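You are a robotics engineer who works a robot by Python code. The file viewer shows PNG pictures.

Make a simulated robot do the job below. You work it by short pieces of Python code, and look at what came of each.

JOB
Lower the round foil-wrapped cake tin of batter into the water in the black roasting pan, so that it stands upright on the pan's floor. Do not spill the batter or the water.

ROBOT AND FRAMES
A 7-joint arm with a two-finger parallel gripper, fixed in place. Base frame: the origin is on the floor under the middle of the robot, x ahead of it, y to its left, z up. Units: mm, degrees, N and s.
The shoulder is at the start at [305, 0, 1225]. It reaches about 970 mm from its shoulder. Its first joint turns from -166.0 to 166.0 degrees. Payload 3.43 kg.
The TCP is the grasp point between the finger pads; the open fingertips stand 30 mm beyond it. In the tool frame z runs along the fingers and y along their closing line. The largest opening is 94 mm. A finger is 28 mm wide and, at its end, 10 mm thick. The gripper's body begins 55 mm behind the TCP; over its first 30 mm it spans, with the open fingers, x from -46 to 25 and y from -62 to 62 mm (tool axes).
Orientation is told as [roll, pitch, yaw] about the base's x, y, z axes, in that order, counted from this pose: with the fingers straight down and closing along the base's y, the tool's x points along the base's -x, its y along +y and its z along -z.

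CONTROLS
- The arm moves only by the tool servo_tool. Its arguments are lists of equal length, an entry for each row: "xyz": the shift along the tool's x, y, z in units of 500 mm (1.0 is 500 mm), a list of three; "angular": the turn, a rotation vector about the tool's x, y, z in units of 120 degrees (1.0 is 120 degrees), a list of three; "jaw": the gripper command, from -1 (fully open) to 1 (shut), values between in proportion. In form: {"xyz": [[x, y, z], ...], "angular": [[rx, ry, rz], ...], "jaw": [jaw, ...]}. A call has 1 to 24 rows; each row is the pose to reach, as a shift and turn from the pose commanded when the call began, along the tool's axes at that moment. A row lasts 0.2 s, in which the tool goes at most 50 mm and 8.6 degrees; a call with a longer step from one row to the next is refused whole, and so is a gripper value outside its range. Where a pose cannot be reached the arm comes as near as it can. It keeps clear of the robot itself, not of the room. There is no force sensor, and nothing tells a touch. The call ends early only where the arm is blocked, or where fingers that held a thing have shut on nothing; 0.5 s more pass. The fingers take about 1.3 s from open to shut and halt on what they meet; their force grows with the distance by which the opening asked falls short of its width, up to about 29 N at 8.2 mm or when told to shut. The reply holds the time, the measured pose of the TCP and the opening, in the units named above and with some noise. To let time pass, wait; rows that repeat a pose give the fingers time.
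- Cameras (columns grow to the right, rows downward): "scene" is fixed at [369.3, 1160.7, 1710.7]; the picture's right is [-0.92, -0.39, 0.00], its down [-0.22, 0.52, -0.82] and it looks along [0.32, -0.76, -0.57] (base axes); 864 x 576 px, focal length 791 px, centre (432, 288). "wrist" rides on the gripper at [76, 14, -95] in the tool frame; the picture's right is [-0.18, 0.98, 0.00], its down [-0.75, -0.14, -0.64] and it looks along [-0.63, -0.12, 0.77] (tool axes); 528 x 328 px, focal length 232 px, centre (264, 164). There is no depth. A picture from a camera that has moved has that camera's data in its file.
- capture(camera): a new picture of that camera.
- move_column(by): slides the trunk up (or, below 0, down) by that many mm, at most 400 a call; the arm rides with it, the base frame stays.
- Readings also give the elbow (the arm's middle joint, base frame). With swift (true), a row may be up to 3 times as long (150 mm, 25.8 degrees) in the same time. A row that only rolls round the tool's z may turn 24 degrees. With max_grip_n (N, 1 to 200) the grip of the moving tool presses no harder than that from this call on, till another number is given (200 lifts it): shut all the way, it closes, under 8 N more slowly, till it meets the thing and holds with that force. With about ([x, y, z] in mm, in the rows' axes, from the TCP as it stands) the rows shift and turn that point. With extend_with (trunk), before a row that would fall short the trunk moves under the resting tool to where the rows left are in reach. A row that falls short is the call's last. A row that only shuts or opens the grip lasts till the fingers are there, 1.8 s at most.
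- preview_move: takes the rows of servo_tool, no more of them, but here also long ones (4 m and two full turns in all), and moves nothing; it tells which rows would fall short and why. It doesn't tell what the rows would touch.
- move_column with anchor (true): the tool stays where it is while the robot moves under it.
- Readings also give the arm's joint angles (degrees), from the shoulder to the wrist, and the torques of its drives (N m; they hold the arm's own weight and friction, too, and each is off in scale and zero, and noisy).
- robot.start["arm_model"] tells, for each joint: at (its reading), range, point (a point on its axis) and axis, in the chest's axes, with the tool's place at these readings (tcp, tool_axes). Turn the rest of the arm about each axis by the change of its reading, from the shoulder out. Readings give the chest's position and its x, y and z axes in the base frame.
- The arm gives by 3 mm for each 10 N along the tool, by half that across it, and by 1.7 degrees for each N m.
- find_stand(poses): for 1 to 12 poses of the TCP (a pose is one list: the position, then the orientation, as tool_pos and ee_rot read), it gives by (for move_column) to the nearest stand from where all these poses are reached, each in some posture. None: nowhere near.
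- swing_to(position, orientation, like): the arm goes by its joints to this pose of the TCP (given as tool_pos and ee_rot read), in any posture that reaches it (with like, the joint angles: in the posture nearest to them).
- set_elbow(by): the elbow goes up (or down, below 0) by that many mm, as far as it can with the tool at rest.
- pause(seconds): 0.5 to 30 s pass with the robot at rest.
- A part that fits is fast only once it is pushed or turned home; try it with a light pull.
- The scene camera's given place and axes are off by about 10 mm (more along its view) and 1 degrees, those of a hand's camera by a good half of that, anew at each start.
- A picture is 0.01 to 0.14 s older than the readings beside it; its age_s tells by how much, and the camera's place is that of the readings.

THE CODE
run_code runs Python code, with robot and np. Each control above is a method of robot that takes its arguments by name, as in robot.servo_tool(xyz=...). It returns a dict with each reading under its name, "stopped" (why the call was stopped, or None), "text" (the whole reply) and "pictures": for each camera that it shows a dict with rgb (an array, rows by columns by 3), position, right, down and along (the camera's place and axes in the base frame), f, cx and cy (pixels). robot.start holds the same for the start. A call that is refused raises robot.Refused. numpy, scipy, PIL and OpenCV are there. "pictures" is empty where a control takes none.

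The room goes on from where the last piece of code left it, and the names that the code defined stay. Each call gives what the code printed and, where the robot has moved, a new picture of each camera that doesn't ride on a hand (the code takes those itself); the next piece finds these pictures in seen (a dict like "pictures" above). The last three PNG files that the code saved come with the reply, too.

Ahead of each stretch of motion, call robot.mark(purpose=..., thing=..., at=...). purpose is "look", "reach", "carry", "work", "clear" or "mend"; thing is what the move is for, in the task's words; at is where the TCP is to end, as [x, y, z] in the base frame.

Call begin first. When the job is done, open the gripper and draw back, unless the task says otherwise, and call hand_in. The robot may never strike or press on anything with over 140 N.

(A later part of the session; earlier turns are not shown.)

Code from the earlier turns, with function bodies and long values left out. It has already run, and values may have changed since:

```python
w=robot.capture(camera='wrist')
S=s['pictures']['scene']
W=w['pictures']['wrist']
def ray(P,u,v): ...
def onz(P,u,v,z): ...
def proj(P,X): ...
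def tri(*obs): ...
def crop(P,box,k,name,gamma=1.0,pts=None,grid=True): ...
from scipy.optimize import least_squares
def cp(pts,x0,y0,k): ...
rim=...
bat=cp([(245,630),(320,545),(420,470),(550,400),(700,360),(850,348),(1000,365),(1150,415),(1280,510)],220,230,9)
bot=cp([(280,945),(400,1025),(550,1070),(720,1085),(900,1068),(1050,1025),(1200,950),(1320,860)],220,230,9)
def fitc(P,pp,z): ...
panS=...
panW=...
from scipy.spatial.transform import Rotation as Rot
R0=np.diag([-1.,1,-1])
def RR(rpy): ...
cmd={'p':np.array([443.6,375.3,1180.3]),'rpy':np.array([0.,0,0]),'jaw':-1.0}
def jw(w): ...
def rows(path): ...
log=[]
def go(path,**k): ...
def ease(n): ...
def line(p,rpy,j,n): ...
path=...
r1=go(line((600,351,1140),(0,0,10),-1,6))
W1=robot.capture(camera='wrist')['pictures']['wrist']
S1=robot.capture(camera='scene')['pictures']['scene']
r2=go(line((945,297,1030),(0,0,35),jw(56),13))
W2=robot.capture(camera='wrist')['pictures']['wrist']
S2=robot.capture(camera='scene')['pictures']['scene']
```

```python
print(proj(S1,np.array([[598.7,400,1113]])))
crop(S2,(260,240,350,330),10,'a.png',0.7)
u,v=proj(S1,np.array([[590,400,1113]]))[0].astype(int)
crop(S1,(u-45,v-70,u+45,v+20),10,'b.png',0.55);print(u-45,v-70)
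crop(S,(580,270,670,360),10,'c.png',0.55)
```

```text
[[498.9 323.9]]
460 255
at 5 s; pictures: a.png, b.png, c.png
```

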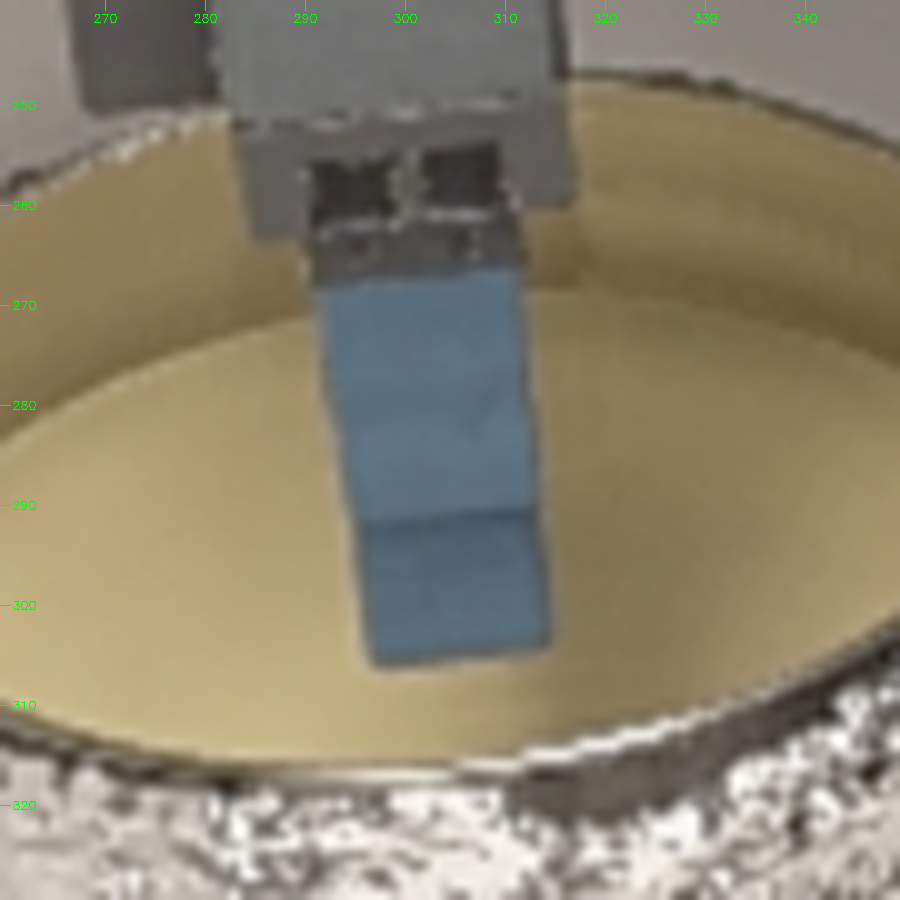

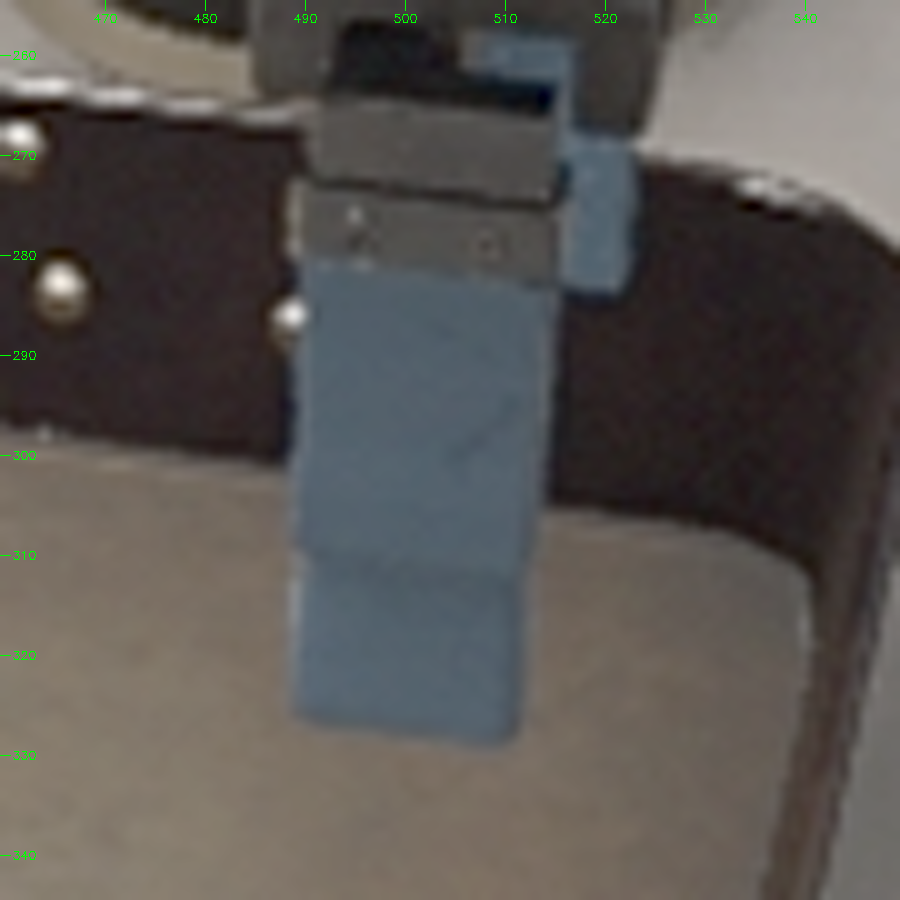

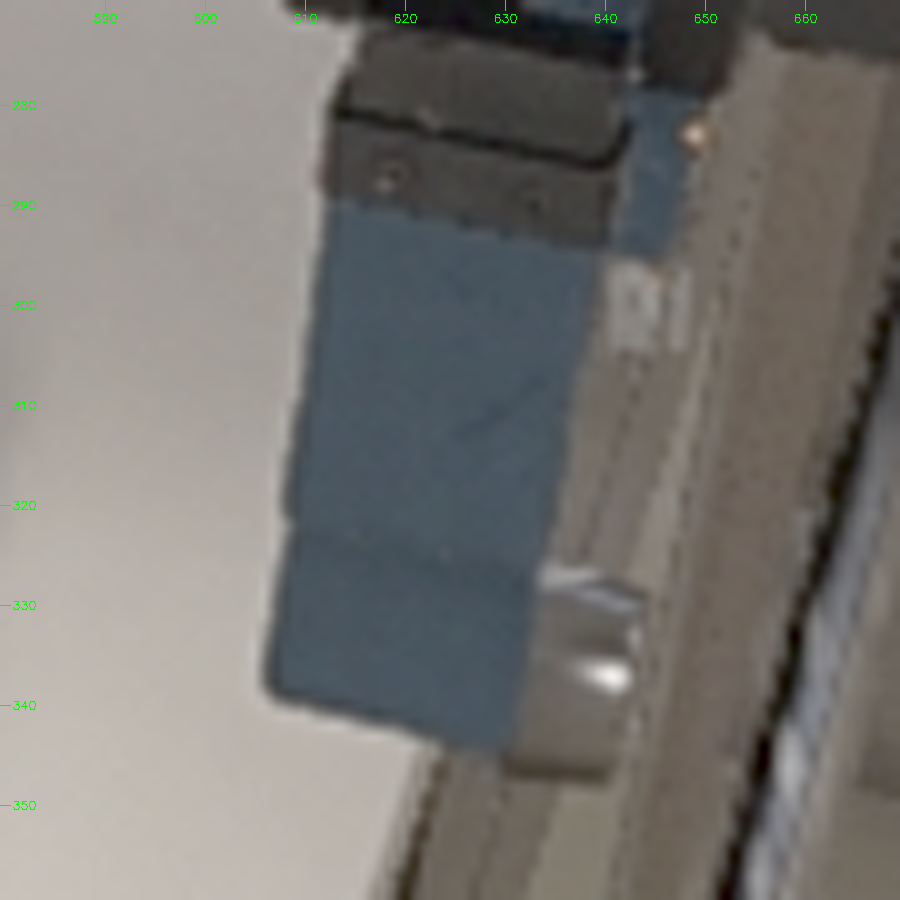

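```python
def adj(P,d):
    A=np.array([P['right'],P['down'],P['along']],float).T
    A2=A@Rot.from_rotvec(d[3:6],degrees=True).as_matrix()
    Q=dict(P);Q['position']=np.array(P['position'])+A@d[:3];Q['right'],Q['down'],Q['along']=A2.T
    Q['cx']=P['cx']-.5;Q['cy']=P['cy']-.5;Q['f']=P['f']*(1+d[6]/100)
    return Q
def tp(r,x): return np.array(r['tool_pos'])+np.atleast_2d(x)@RR(r['ee_rot']).T
r0=robot.start
c3=lambda p:cp(p,0,0,3)
rimW2=c3([(625,0),(700,70),(760,150),(800,225),(820,300),(825,380),(812,460),(775,525),(720,572),(660,600),(450,608),(370,590),(280,555),(200,505),(120,435),(60,355),(10,275)])
batW2=c3([(152,5),(132,55),(124,120),(132,200),(165,295),(220,380),(300,455),(400,508),(490,530),(680,507),(750,468),(795,410),(815,345)])
panW1=c3([(50,250),(62,215),(100,197),(300,157),(600,98),(800,60),(900,48),(960,68),(995,120),(1005,200),(1002,290),(994,500),(980,550),(930,578),(750,600),(600,615),(345,612),(250,510),(150,400),(70,310)])
watW1=c3([(197,210),(225,192),(600,122),(750,94),(870,73),(905,78),(928,115),(934,250),(939,400),(940,465),(925,485),(800,503),(600,532),(400,525),(330,425),(250,310),(203,240)])
watS=cp([(160,678),(230,530),(300,385),(355,272),(375,254),(420,251),(600,274),(800,304),(860,313),(884,335),(865,450),(830,620),(802,740)],320,230,4)
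watW=cp([(1208,325),(1245,460),(1280,570),(1307,660),(1298,690),(1200,724),(1000,770),(800,815),(600,858),(535,852),(495,810)],100,80,6)
feat=[[('S',162.5,574),('W',449,204.7),('W1',*c3([(1377,578)])[0])],
 [('S',461.2,269),('W1',*c3([(287,511)])[0])],
 [('S',465.5,283.5),('W1',*c3([(309,467)])[0])],
 [('S',489,286.7),('W1',*c3([(261,405)])[0])],
 [('S',495.3,273.7),('W1',*c3([(210,420)])[0])],
 [('S',455,359),('W',228,179.5),('W1',*c3([(597,362)])[0])]]
raw=dict(S=S,W=W,W1=W1,W2=W2)
F0=np.array([tri(*[(raw[n],u,v) for n,u,v in f])[0] for f in feat])
def planepts(P,pp,z):
    o=np.array(P['position']);D=np.array(P['along'])+np.outer((pp[:,0]-P['cx'])/P['f'],P['right'])+np.outer((pp[:,1]-P['cy'])/P['f'],P['down'])
    t=(z-o[2])/D[:,2];return (o+D*t[:,None])[:,:2],t/P['f']
def cres(P,pp,c,r,z):
    X,s=planepts(P,pp,z);return (np.linalg.norm(X-c,axis=1)-r)/s/0.8
def rres(P,pp,c,a,hx,hy,rc,z):
    X,s=planepts(P,pp,z);a=np.radians(a);X=(X-c)@np.array([[np.cos(a),-np.sin(a)],[np.sin(a),np.cos(a)]])
    q=np.abs(X)-[hx-rc,hy-rc];d=np.linalg.norm(np.maximum(q,0),axis=1)+np.minimum(q.max(1),0)-rc
    return d/s/1.0
extra=[]
def res(p,verbose=False):
    ds,dw=p[:7],p[7:14];tin=p[14:20];pan=p[20:31];fx,fy,fz=p[31:34];F=p[34:].reshape(-1,3)
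    C={k:adj(v,ds if k=='S' else dw) for k,v in raw.items()}
    o={}
    o['pr']=np.r_[ds/[8,8,14,.8,.8,.8,.3],dw/[5,5,7,.5,.5,.5,.3],(fx-13.5)/1,(fy-7)/2,(fz-30)/.7]
    o['ft']=np.concatenate([(proj(C[n],F[i])[0]-[u,v])/.8 for i,f in enumerate(feat) for n,u,v in f])
    o['tipS']=np.concatenate([(proj(C['S'],tp(r,[[-fx,r['width']/2+fy,fz],[fx,r['width']/2+fy,fz]]))-np.array(ob)).ravel()/1.0 for r,ob in [(r0,[(605.7,339.3),(630.7,345)]),(r1,[(488.7,326.8),(511.2,329.3)]),(r2,[(296.3,306.4),(314.7,304.7)])]])
    o['tipW']=np.concatenate([(proj(C[n],tp(r,[[fx,r['width']/2,fz],[fx,-r['width']/2,fz],[-fx,-r['width']/2,fz]]))-np.array(ob)).ravel()/1.0 for n,r,ob in [('W',r0,[(329,104),(180.5,129.7),(195.7,161)]),('W2',r2,c3([(892,329),(628,377),(665,470)]))]])
    o['rim']=np.r_[cres(C['S'],rim,tin[:2],tin[2],tin[3]),cres(C['W2'],rimW2,tin[:2],tin[2],tin[3])]
    o['bat']=np.r_[cres(C['S'],bat,tin[:2],tin[4],tin[5]),cres(C['W2'],batW2,tin[:2],tin[4],tin[5])]
    for i,(n,a,b) in enumerate(extra):
        o['ex%d'%i]=np.r_[cres(C[n],a,tin[:2],tin[2],tin[3]),cres(C[n],b,tin[:2],tin[4],tin[5])]
    o['pan']=np.concatenate([rres(C[n],pp,pan[:2],pan[2],*pan[3:7]) for n,pp in [('S',panS),('W',panW),('W1',panW1)]])
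    o['wat']=np.concatenate([rres(C[n],pp,pan[:2],pan[2],*pan[7:11]) for n,pp in [('S',watS),('W',watW),('W1',watW1)]])
    if verbose:
        for k,v in o.items(): print(k,v)
    return np.concatenate(list(o.values()))
p0=np.r_[np.zeros(14),1008,210,104,955,103,910,718,237,9.5,135,200,40,955,120,185,25,900,13.5,7,30,F0.ravel()]
def solve(p0):
    sol=least_squares(res,p0,loss='soft_l1');p=sol.x;sd=np.sqrt(np.diag(np.linalg.inv(sol.jac.T@sol.jac)))
    res(p,True)
    for n,a,b in [('ds',0,7),('dw',7,14),('tin',14,20),('pan',20,31),('fing',31,34)]: print(n,p[a:b],'+-',sd[a:b])
    print(p[34:].reshape(-1,3));return p
p=solve(p0)
Sc=adj(S,p[:7])
for z in (875,880,885,890): print('bot',z,fitc(Sc,bot,z))
```

```text
pr [ 0.6  0.5  0.6  0.1  0.   0.7 -0.1  1.1 -0.6 -0.9 -0.8  0.3  0.7 -0.2
 -0.1  2.2 -0. ]
ft [ 0.1  0.2 -0.1 -0.1 -0.   0.5 -0.  -0.   0.  -0.   0.   0.1 -0.   0.1
  0.1  0.2 -0.   0.2  0.   0.  -0.   0.   0.7  0.9  0.1  0.4 -0.2  0.8]
tipS [ 0.6 -0.1 -0.5 -0.2  0.5 -1.1 -0.3 -0.8  1.2  1.   0.5  0.2]
tipW [-0.4  0.3  0.1  0.5  0.4  0.5 -0.8 -0.5  0.3 -1.4  0.7  0. ]
rim [ 0.8  1.  -0.7 -0.   0.1 -0.2 -0.2  0.5  0.2 -0.1  0.5  0.4 -0.3 -0.2
 -0.9 -0.8 -0.3  0.3  0.2 -0.1  0.7  0.5 -0.   0.3 -0.9 -1.3  0.4  1.
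  0.5 -0.2 -2.9 -1.   1.4  1.   0.2 -2.6 -0.7]
bat [ 0.3 -2.3 -3.  -0.9 -0.2 -0.1 -0.9 -1.1  0.5 -0.3 -0.3 -0.5  0.2  2.5
  4.9  6.   3.7 -0.2 -3.9 -0.5  0.6  0.2]
pan [-1.6  0.1 -0.1 -0.8  0.8  0.7  0.5  0.   0.3 -0.5  0.  -0.5  0.9  0.9
 -1.1 -0.2 -0.4 -0.6  0.2  0.4  1.8  0.9  0.4  0.8 -0.6 -0.1 -1.2 -0.8
 -0.5 -0.1  0.3  0.6  0.4 -0.6 -0.  -0.8  0.4  0.3 -0.2  0.4 -0.2 -0.1
 -1.2  0.4  0.   0.3  0.3]
wat [ 0.5  0.5  0.3 -0.   0.8 -0.4  0.3 -0.9 -0.  -0.4  0.3  1.2  1.1 -0.1
 -0.4  0.1  0.3  0.4 -0.1  0.1 -0.  -0.6 -0.1 -0.6 -0.3 -0.3 -0.7 -0.8
 -1.3 -0.2  0.1  0.4  0.4  0.5  0.8 -0.7  0.9  1.2  0.5 -0.6 -1.2]
ds [ 5.   4.1  8.   0.1  0.   0.6 -0. ] +- [3.6 3.8 4.5 0.2 0.2 0.1 0.3]
dw [ 5.6 -3.1 -6.6 -0.4  0.2  0.3 -0.1] +- [0.7 0.7 1.3 0.1 0.2 0.2 0.3]
tin [990.7 223.3 102.2 966.4 101.  924.3] +- [0.9 0.6 0.5 1.5 0.7 1.9]
pan [704.8 260.4   8.4 132.9 191.9  45.3 968.3 116.5 173.4  24.3 907.4] +- [0.9 1.6 0.2 0.6 1.1 1.7 1.8 0.7 1.1 2.3 2.2]
fing [13.4 11.4 30. ] +- [0.3 2.4 0.7]
[[873.8 754.2 919. ]
 [761.3  82.6 958.5]
 [752.   84.9 932. ]
 [711.1  78.4 931.4]
 [702.8  72.4 956.7]
 [706.9 249.6 901.6]]
bot 875 (array([1012.5,  185.2,  116.1]), np.float64(0.5947214066651417))
bot 880 (array([1008.6,  191.1,  115.4]), np.float64(0.5911292062726341))
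bot 885 (array([1004.7,  197. ,  114.7]), np.float64(0.5875370058800986))
bot 890 (array([1000.8,  202.8,  114. ]), np.float64(0.5839448054875737))
at 5 s; pictures: none, as the robot has not moved
```

```python
def circ(c,r,z,n=120):
    a=np.linspace(0,2*np.pi,n,endpoint=False);return np.c_[c[0]+r*np.cos(a),c[1]+r*np.sin(a),np.full(n,z)]
tin=p[14:20];W2c=adj(W2,p[7:14])
ov=lambda P:[(proj(P,circ(tin[:2],tin[2],tin[3])),(255,0,0)),(proj(P,circ(tin[:2],tin[4],tin[5])),(0,0,255)),(proj(P,circ(tin[:2],108,900)),(0,160,0))]
crop(W2,(0,0,330,230),5,'a.png',1.0,ov(W2c))
crop(S,(220,230,390,365),8,'b.png',1.0,ov(Sc))
for z in (950,960): 
    X,_=planepts(W2c,c3([(700,0),(775,62),(800,105),(835,160),(850,260),(857,350),(856,415)]),z);print(np.linalg.norm(X-tin[:2],axis=1),np.degrees(np.arctan2(*(X-tin[:2]).T[::-1])))
```

```text
[109.5 113.2 112.7 114.3 110.7 111.3 114.9] [162.8 152.9 147.7 140.4 127.6 113.7 102.4]
[110.8 114.2 113.7 114.9 110.8 110.3 112.5] [162.7 153.5 148.6 141.7 129.7 116.5 105.6]
at 5 s; pictures: a.png, b.png
```

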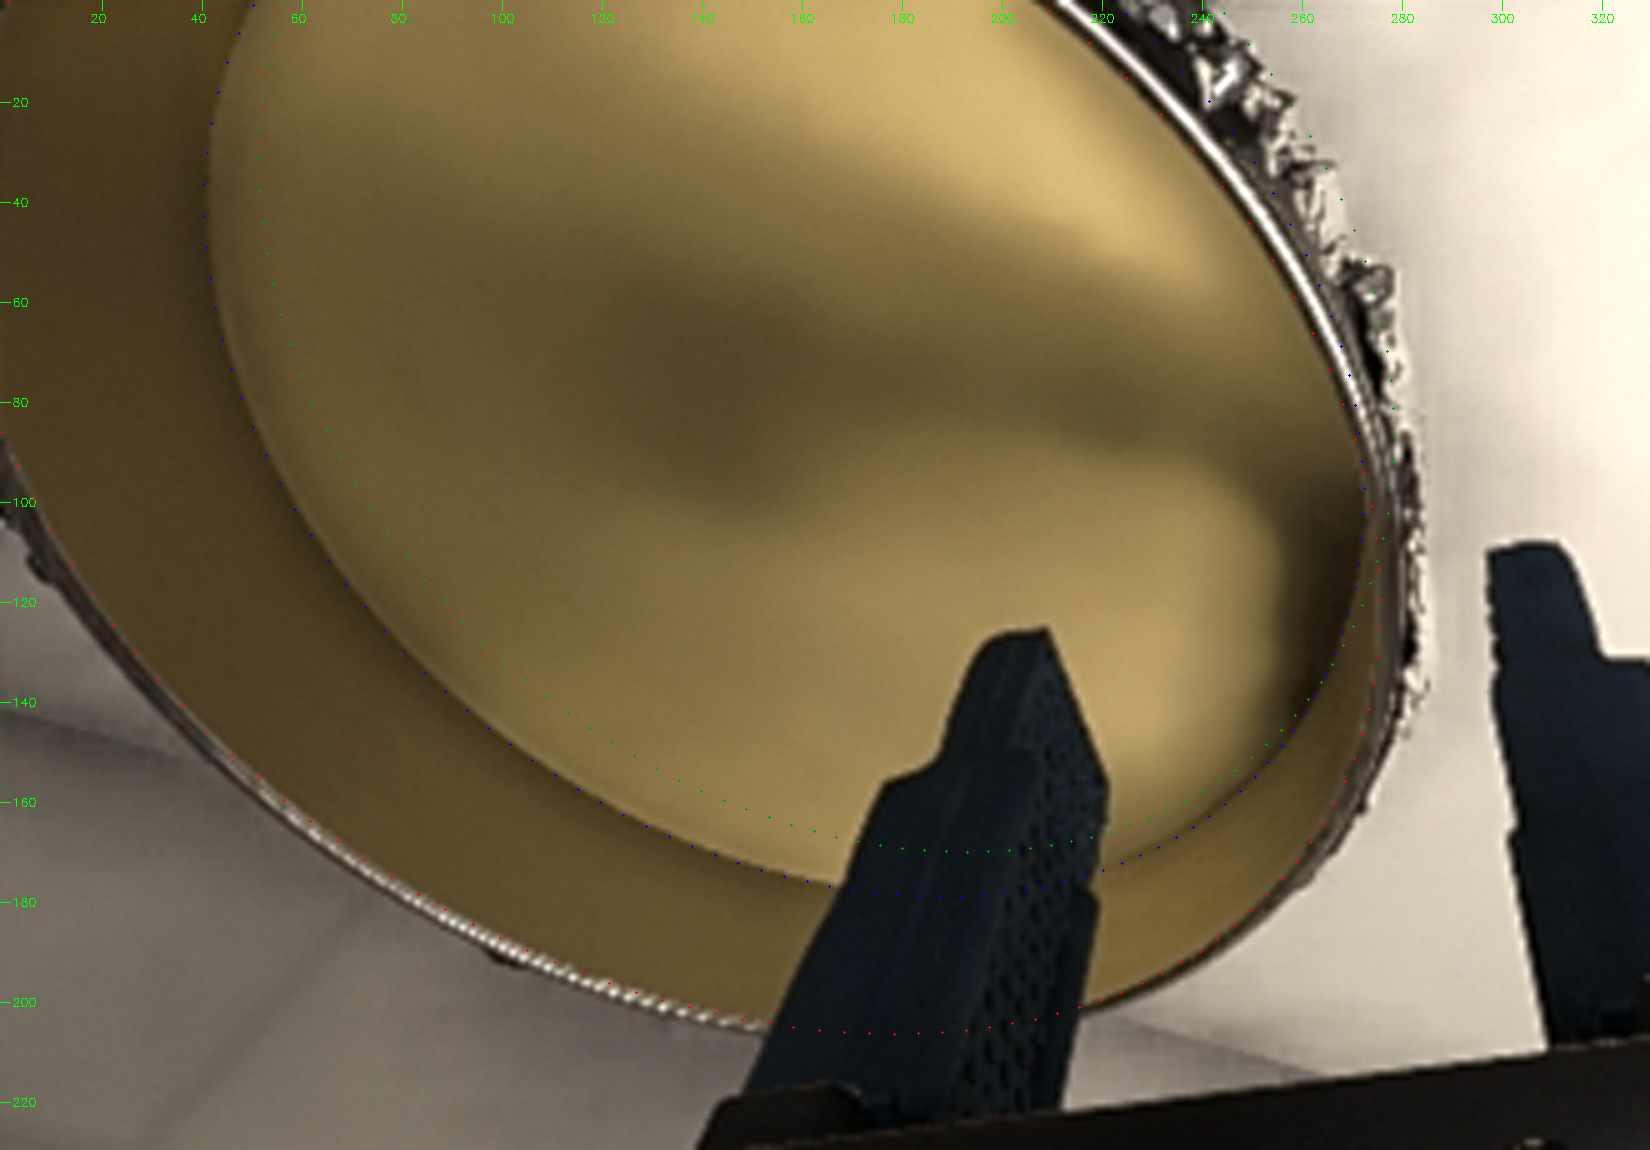

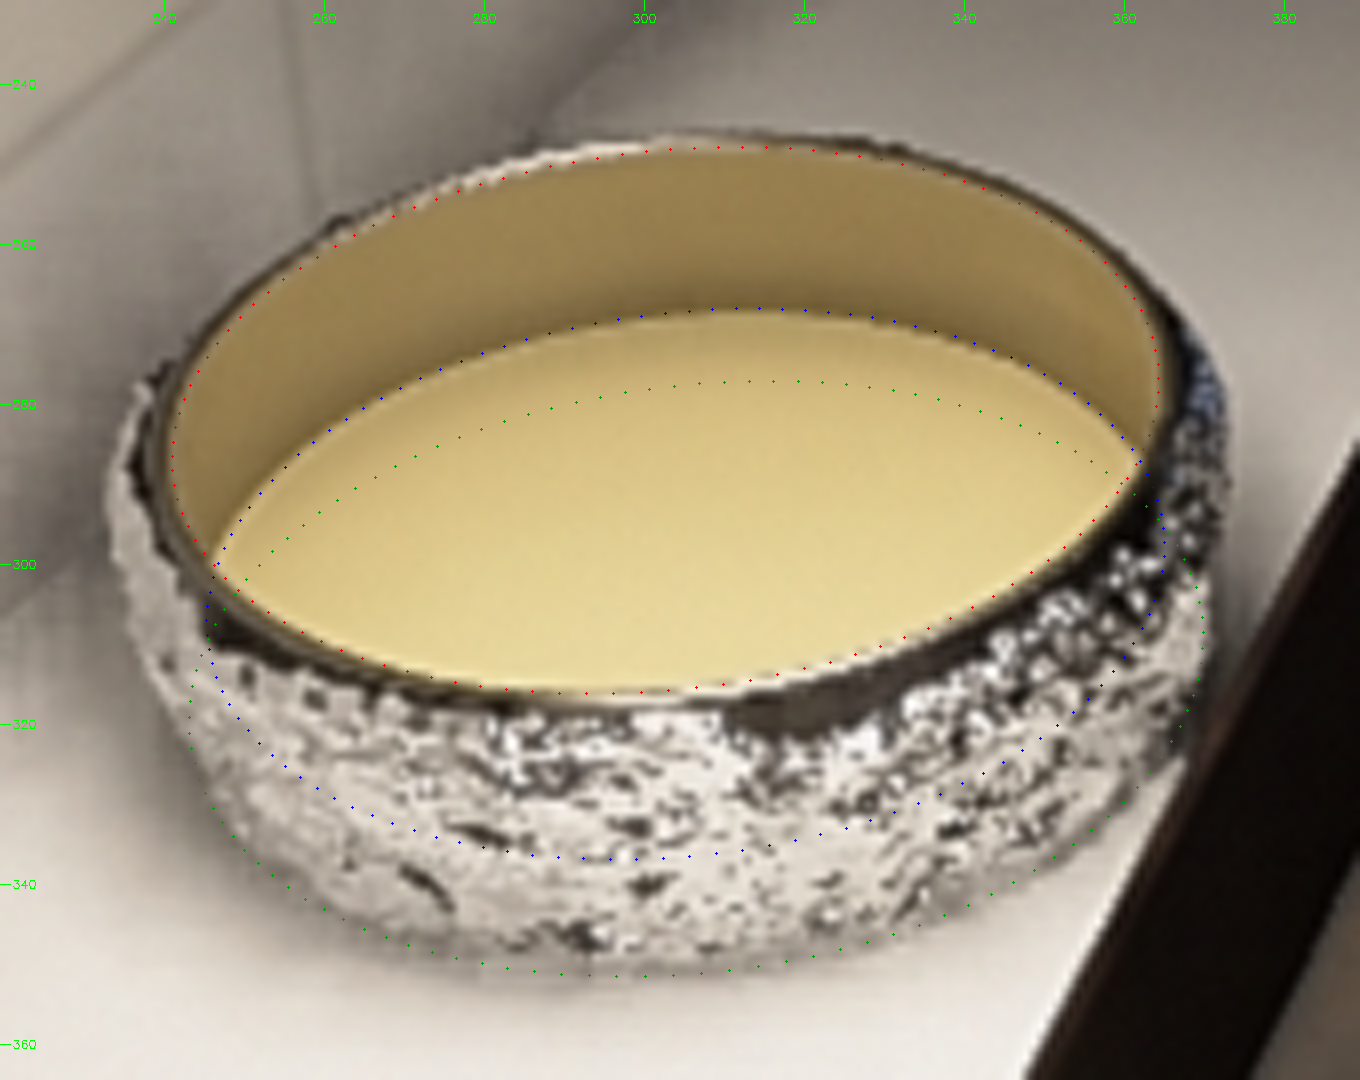

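```python
a=np.radians(125.2);G=np.r_[tin[:2]+104*np.array([np.cos(a),np.sin(a)]),958.5]
robot.mark(purpose='reach',thing='cake tin',at=G.tolist())
n=7;e=ease(n);exy=np.r_[ease(4),np.ones(3)];p_=cmd['p'].copy();j0=cmd['jaw']
path=[(np.r_[p_[:2]+(G[:2]+[0.7,0]-p_[:2])*exy[i],p_[2]+(G[2]-p_[2])*e[i]],(0,0,35),j0+(jw(36)-j0)*e[i]) for i in range(n)]
r3=go(path)
W3=robot.capture(camera='wrist')['pictures']['wrist']; S3=robot.capture(camera='scene')['pictures']['scene']
W3c=adj(W3,p[7:14])
crop(W3,(0,0,528,328),3,'w3.png',0.7,ov(W3c));crop(S3,(220,230,390,365),8,'b.png',0.8)
print(G)
```

```text
clock: 7.3
tool_pos: [929.8, 307.2, 960.5]
ee_rot: [0.1, 0.2, 35.3]
width: 37.1
joint angles: [1.9, 82.7, -87.2, 59.8, 82.4, -88.9, 22.6]
joint torques: [1.33, 20.55, 13.04, 1.13, 0.28, 0.31, 0.06]
elbow: [705.3, 24.1, 1180.4]
joints allow a turn about the tool's z of: [150.0, -190.0]
trunk travel left (down, up): [-344.0, 146.0]
chest position: [307.7, 1.2, 1228.3]
chest axes: [[1.0, 0.0, -0.0018], [0.0, 1.0, -0.0006], [0.0018, 0.0006, 1.0]]
stopped None cmd {'p': array([931.5, 308.3, 958.5]), 'rpy': array([ 0.,  0., 35.]), 'jaw': np.float64(0.23404255319148937)}
[930.8 308.3 958.5]
at 7 s; pictures: scene, w3.png, b.png
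```

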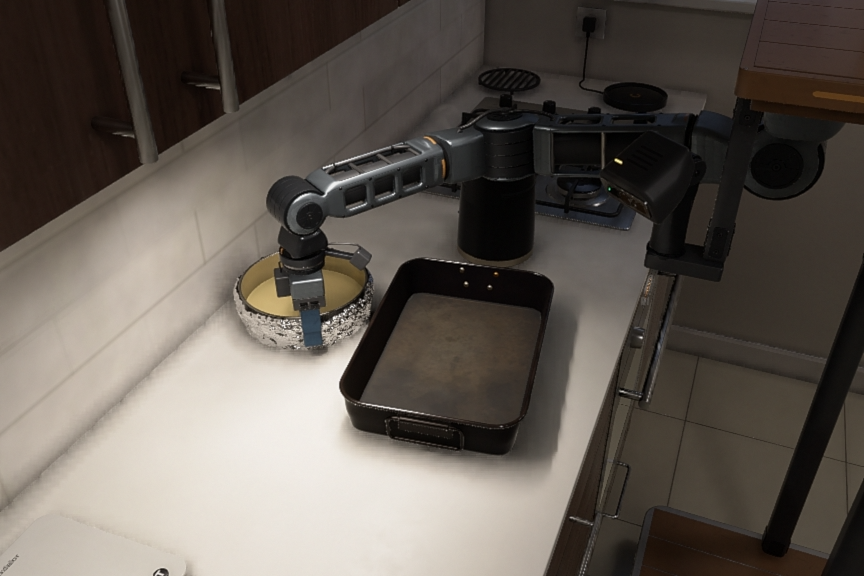

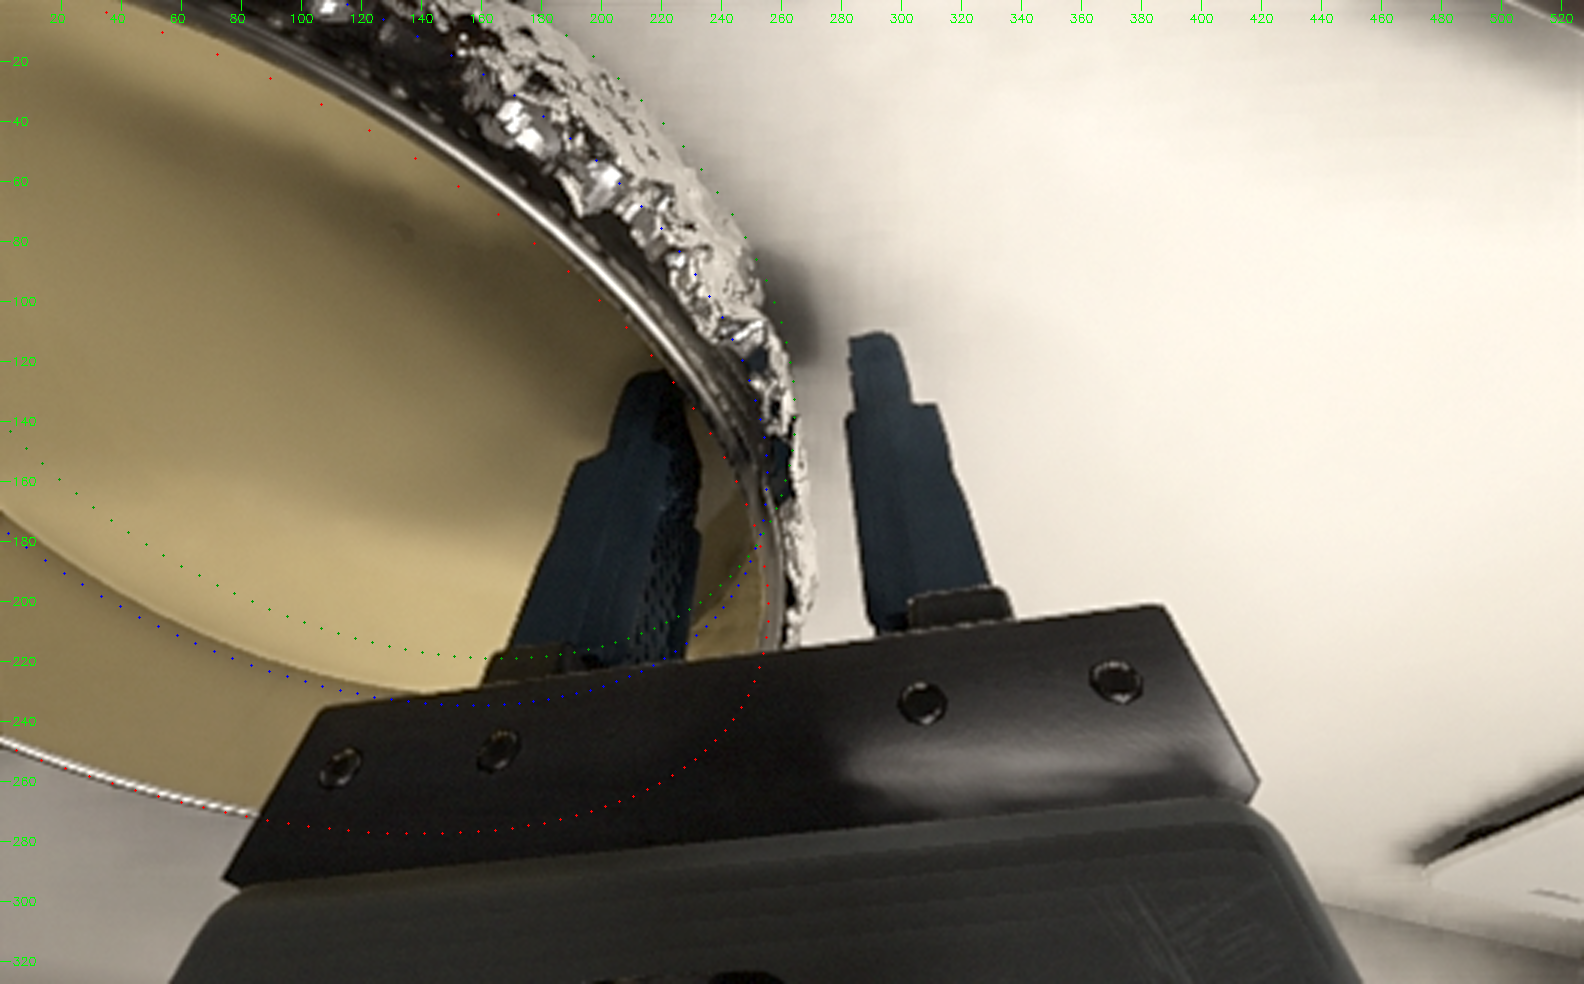

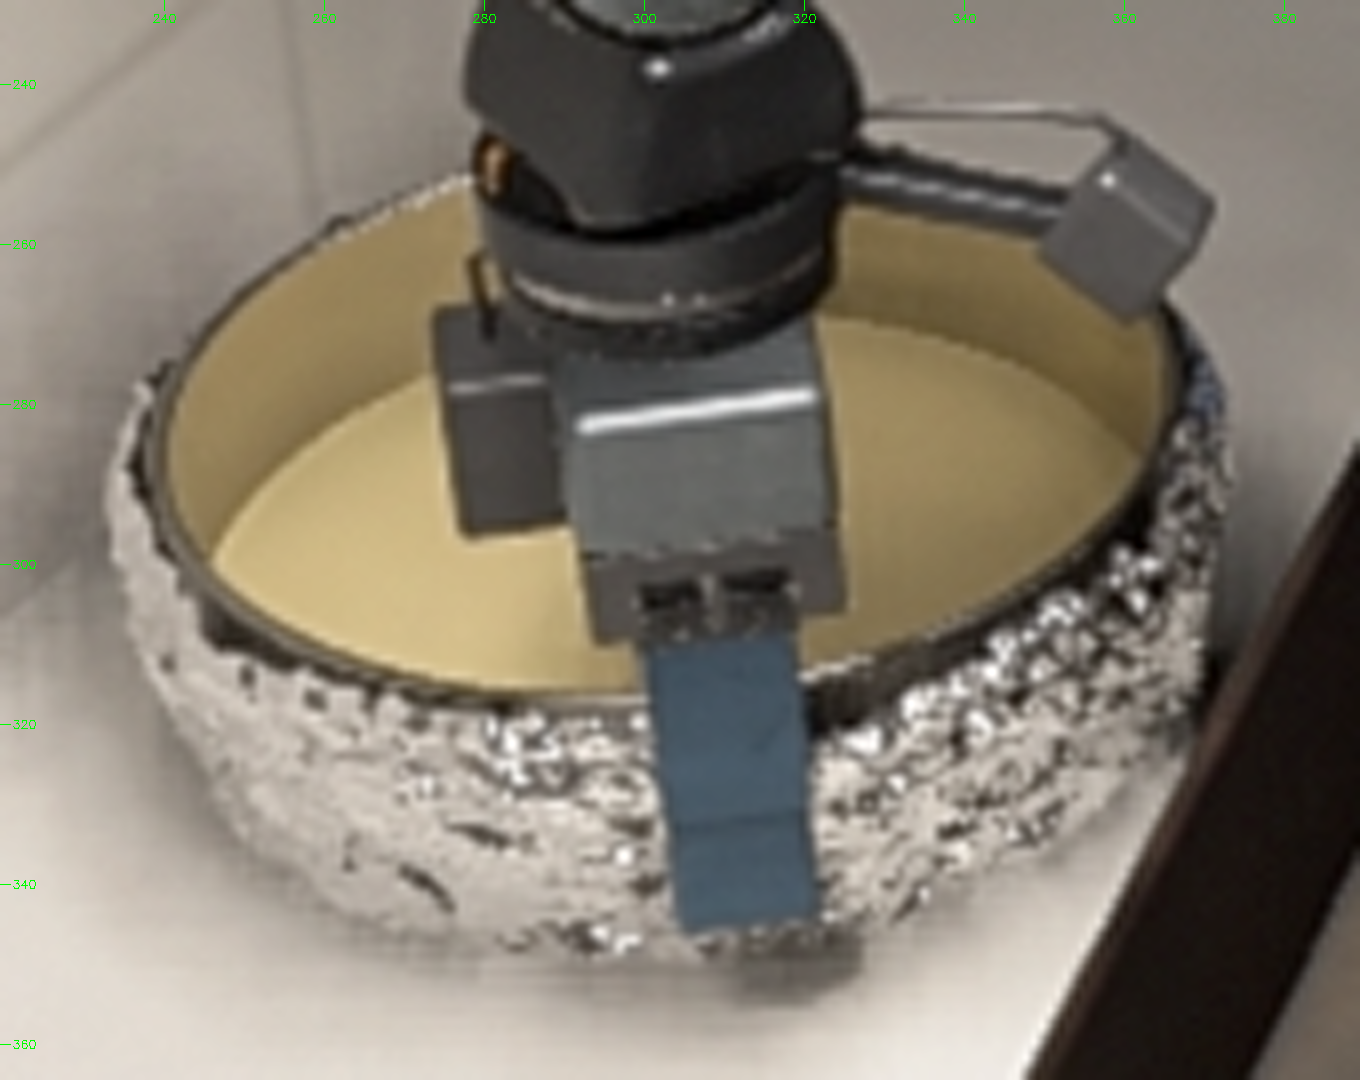

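```python
raw['W3']=W3
rimW3=c3([(110,0),(220,45),(340,100),(440,160),(530,225),(600,292),(660,365),(720,450),(755,530),(765,600),(0,733),(100,771),(230,803)])
batW3=c3([(0,513),(100,582),(200,632),(300,668),(400,691),(700,622),(730,580)])
extra[:]=[('W3',rimW3,batW3)]
batW2=cp([(252,3),(222,70),(209,160),(211,270),(235,380),(290,505),(370,615),(480,718),(600,795),(720,855),(830,884),(1110,860),(1200,815),(1280,735),(1335,640),(1362,550)],0,0,5)
p=solve(p);tin=p[14:20];Sc=adj(S,p[:7])
kb=cp([(550,75),(580,115),(640,140),(720,146),(800,132),(850,90)],320,230,4)
print('kettle base',fitc(Sc,kb,900))
o,d=ray(Sc,503,137)
for y in (-60,-80,-100,-120): print(o+d*(y-o[1])/d[1])
crop(S,(430,90,570,280),6,'a.png',0.45);crop(S3,(430,90,570,280),6,'b.png',0.45);crop(S1,(430,60,600,280),6,'c.png',0.45)
```

```text
pr [ 0.4  0.9  0.5  0.2  0.1  0.5 -0.3  1.1 -0.5 -1.  -0.5  0.2  0.4 -0.2
 -0.   3.  -0.1]
ft [ 0.1  0.1 -0.  -0.1 -0.   0.3 -0.1 -0.2  0.1 -0.2 -0.  -0.1  0.  -0.1
  0.   0.  -0.   0.  -0.1 -0.1  0.  -0.1  0.6  0.8 -0.1  0.4 -0.1  0.7]
tipS [ 0.2  0.  -0.8 -0.1  0.4 -1.2 -0.3 -0.9  1.6  0.5  1.  -0.2]
tipW [-0.3  0.5  0.3  0.3  0.5  0.5 -0.7 -0.4  0.5 -1.5  0.9  0. ]
rim [ 0.3  0.3 -1.4 -0.8 -0.6 -0.8 -0.8 -0.1 -0.5 -1.  -0.7 -0.8 -1.6 -1.3
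 -1.8 -1.5 -0.8 -0.  -0.1 -0.5  0.2  0.5  0.4  1.1  0.2  0.1  2.1  2.9
  2.4  1.6 -1.3  0.6  2.8  2.3  1.2 -1.9 -0.3]
bat [-0.1 -2.3 -2.6 -0.1  0.9  1.   0.  -0.7 -0.  -0.2  0.3 -0.4  0.1  1.
  2.1  2.1  1.2 -0.2  1.5  1.3 -0.6 -0.2 -1.  -0.3  0.9]
ex0 [-0.2 -1.2  0.4  0.8  1.4 -0.1 -2.1 -0.8  0.2  0.2 -0.9  0.4 -2.   1.
 -0.2 -1.6 -1.9 -0.4 -0.3 -2. ]
pan [-1.5  0.  -0.1 -0.8  0.5  0.4  0.3  0.   0.5 -0.3  0.1 -0.5  0.9  0.9
 -0.9  0.1 -0.1 -1.  -0.2  0.1  1.6  0.6  0.2  0.6 -0.7 -0.1 -1.3 -0.7
 -0.4 -0.1  0.3  0.6  0.4 -0.6 -0.  -0.8  0.3  0.2 -0.3  0.4 -0.1  0.1
 -0.8  0.4 -0.   0.4  0.6]
wat [ 0.3  0.4  0.2 -0.1  0.5 -0.5  0.3 -0.7  0.2 -0.2  0.5  1.3  1.1 -0.1
 -0.4  0.1  0.3  0.3 -0.1  0.1  0.  -0.6 -0.4 -0.9 -0.2 -0.3 -0.7 -0.8
 -1.3 -0.3  0.1  0.4  0.3  0.4  0.8 -0.6  1.1  1.2  0.5 -0.4 -1. ]
ds [ 3.   7.1  6.5  0.2  0.1  0.4 -0.1] +- [3.3 3.7 4.7 0.2 0.2 0.1 0.3]
dw [ 5.7 -2.7 -6.7 -0.2  0.1  0.2 -0.1] +- [0.5 0.6 1.3 0.1 0.2 0.2 0.3]
tin [992.3 221.4 103.7 963.3 102.9 919.2] +- [0.8 0.5 0.4 1.3 0.5 1.4]
pan [705.  259.3   8.5 133.1 193.3  45.5 966.8 116.8 174.5  24.1 905.5] +- [0.9 1.1 0.2 0.5 0.9 1.7 1.6 0.6 1.  2.3 1.9]
fing [13.5 13.  30. ] +- [0.3 2.3 0.7]
[[873.4 755.4 916.1]
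 [761.9  81.5 957.7]
 [752.5  83.7 931.1]
 [711.6  77.  930.5]
 [703.3  71.  956. ]
 [707.  248.9 900.3]]
kettle base (array([ 761.8, -104. ,   74.3]), np.float64(0.7108862239552697))
[ 741.9  -60.  1147.9]
[ 748.1  -80.  1138.8]
[ 754.2 -100.  1129.7]
[ 760.4 -120.  1120.7]
at 7 s; pictures: a.png, b.png, c.png
```

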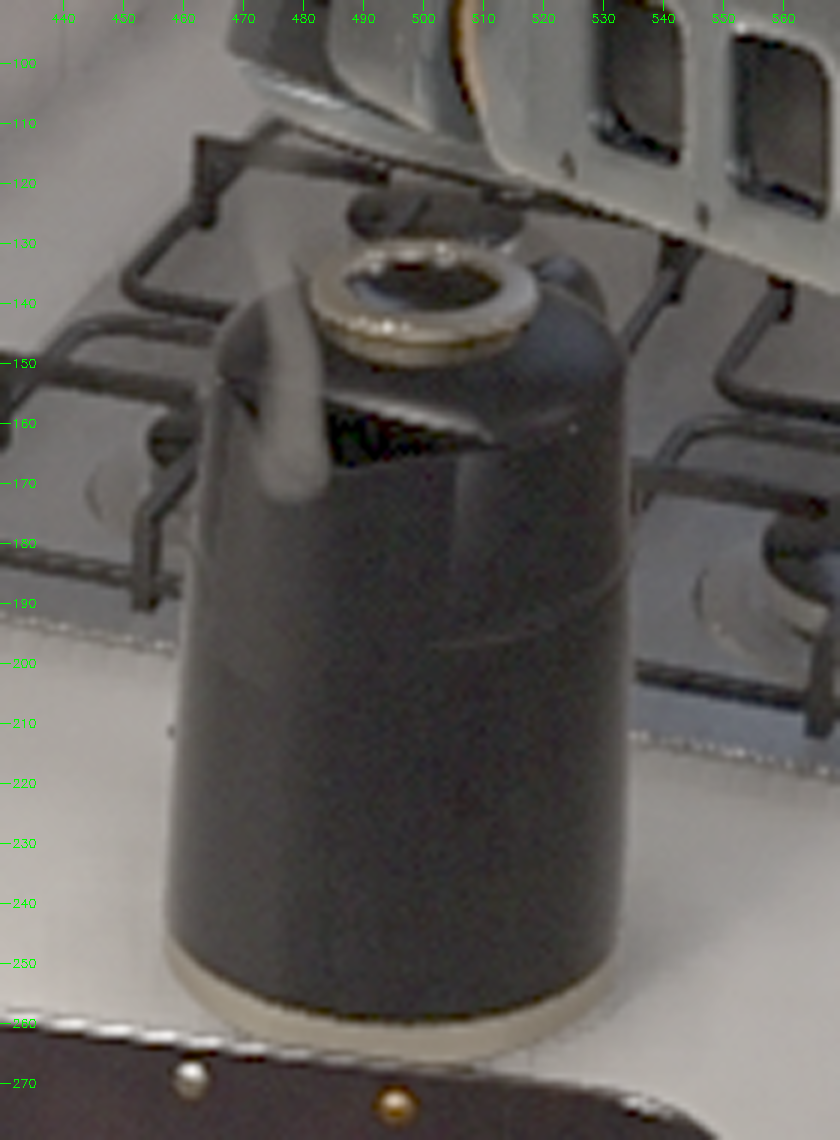

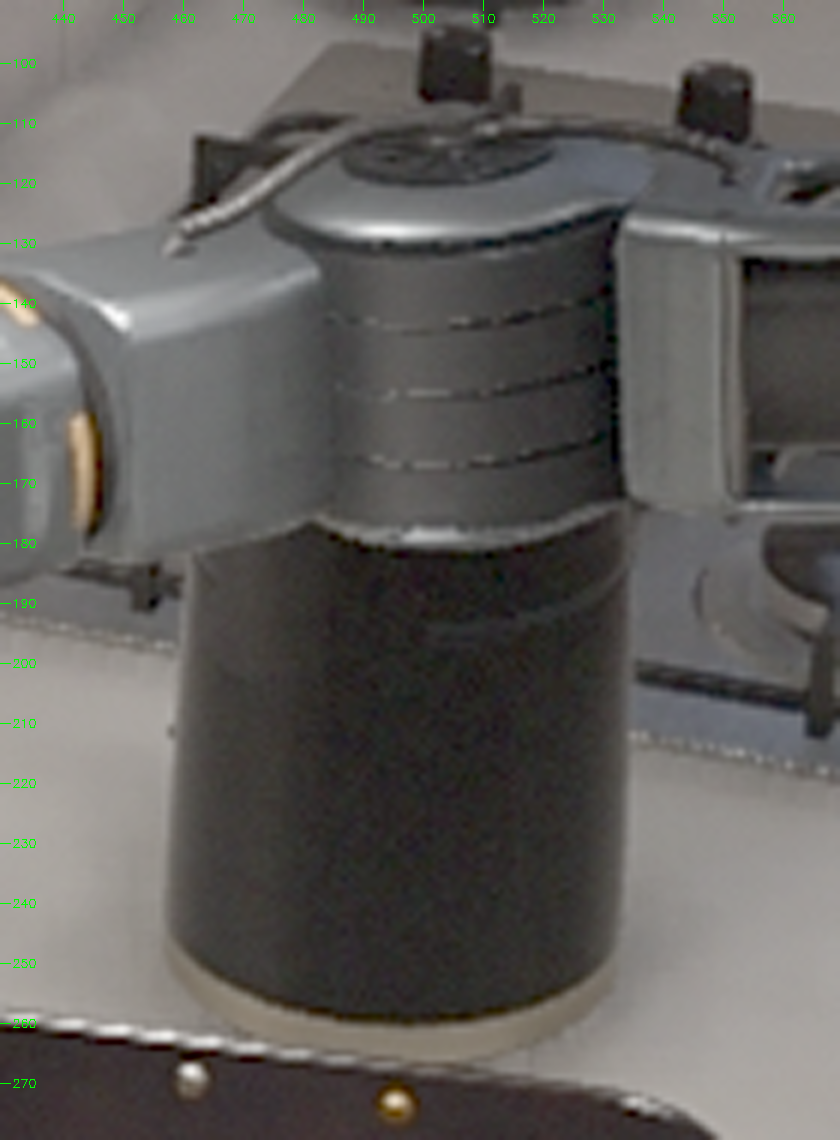

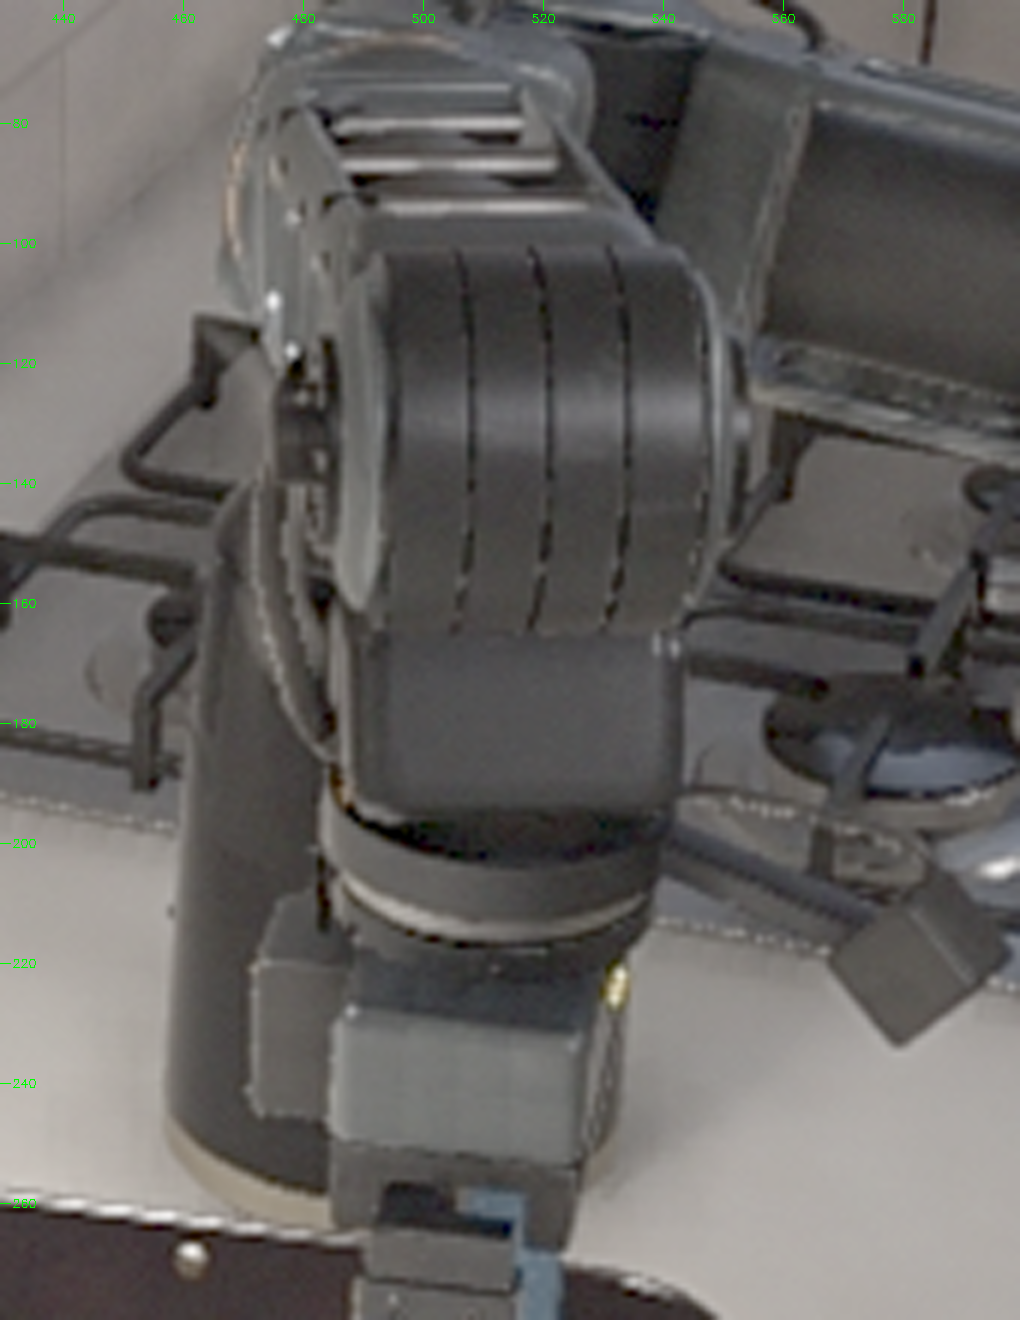

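```python
G2=cmd['p']+[1.3,0.2,-5]
robot.mark(purpose='reach',thing='cake tin',at=G2.tolist())
r4=go([(G2,(0,0,35),jw(26)),(G2,(0,0,35),1.0)])
W4=robot.capture(camera='wrist')['pictures']['wrist']; S4=robot.capture(camera='scene')['pictures']['scene']
W4c=adj(W4,p[7:14])
crop(W4,(0,0,528,328),3,'w4.png',0.7,ov(W4c)[:2]);crop(S4,(220,230,390,365),8,'b.png',0.8,ov(Sc)[:2])
```

```text
clock: 8.3
tool_pos: [930.7, 308.1, 954.5]
ee_rot: [-0.3, 0.3, 34.7]
width: 11.7
joint angles: [1.7, 82.3, -87.4, 59.4, 81.9, -88.6, 22.8]
joint torques: [0.52, 20.59, 13.21, 1.22, 0.43, 0.62, -0.06]
elbow: [706.9, 29.3, 1178.6]
joints allow a turn about the tool's z of: [150.0, -190.0]
trunk travel left (down, up): [-344.0, 146.0]
chest position: [307.7, 1.1, 1228.3]
chest axes: [[1.0, 0.0, -0.0018], [0.0, 1.0, -0.0005], [0.0018, 0.0005, 1.0]]
stopped None cmd {'p': array([932.8, 308.5, 953.5]), 'rpy': array([ 0.,  0., 35.]), 'jaw': 1.0}
at 8 s; pictures: scene, w4.png, b.png
```

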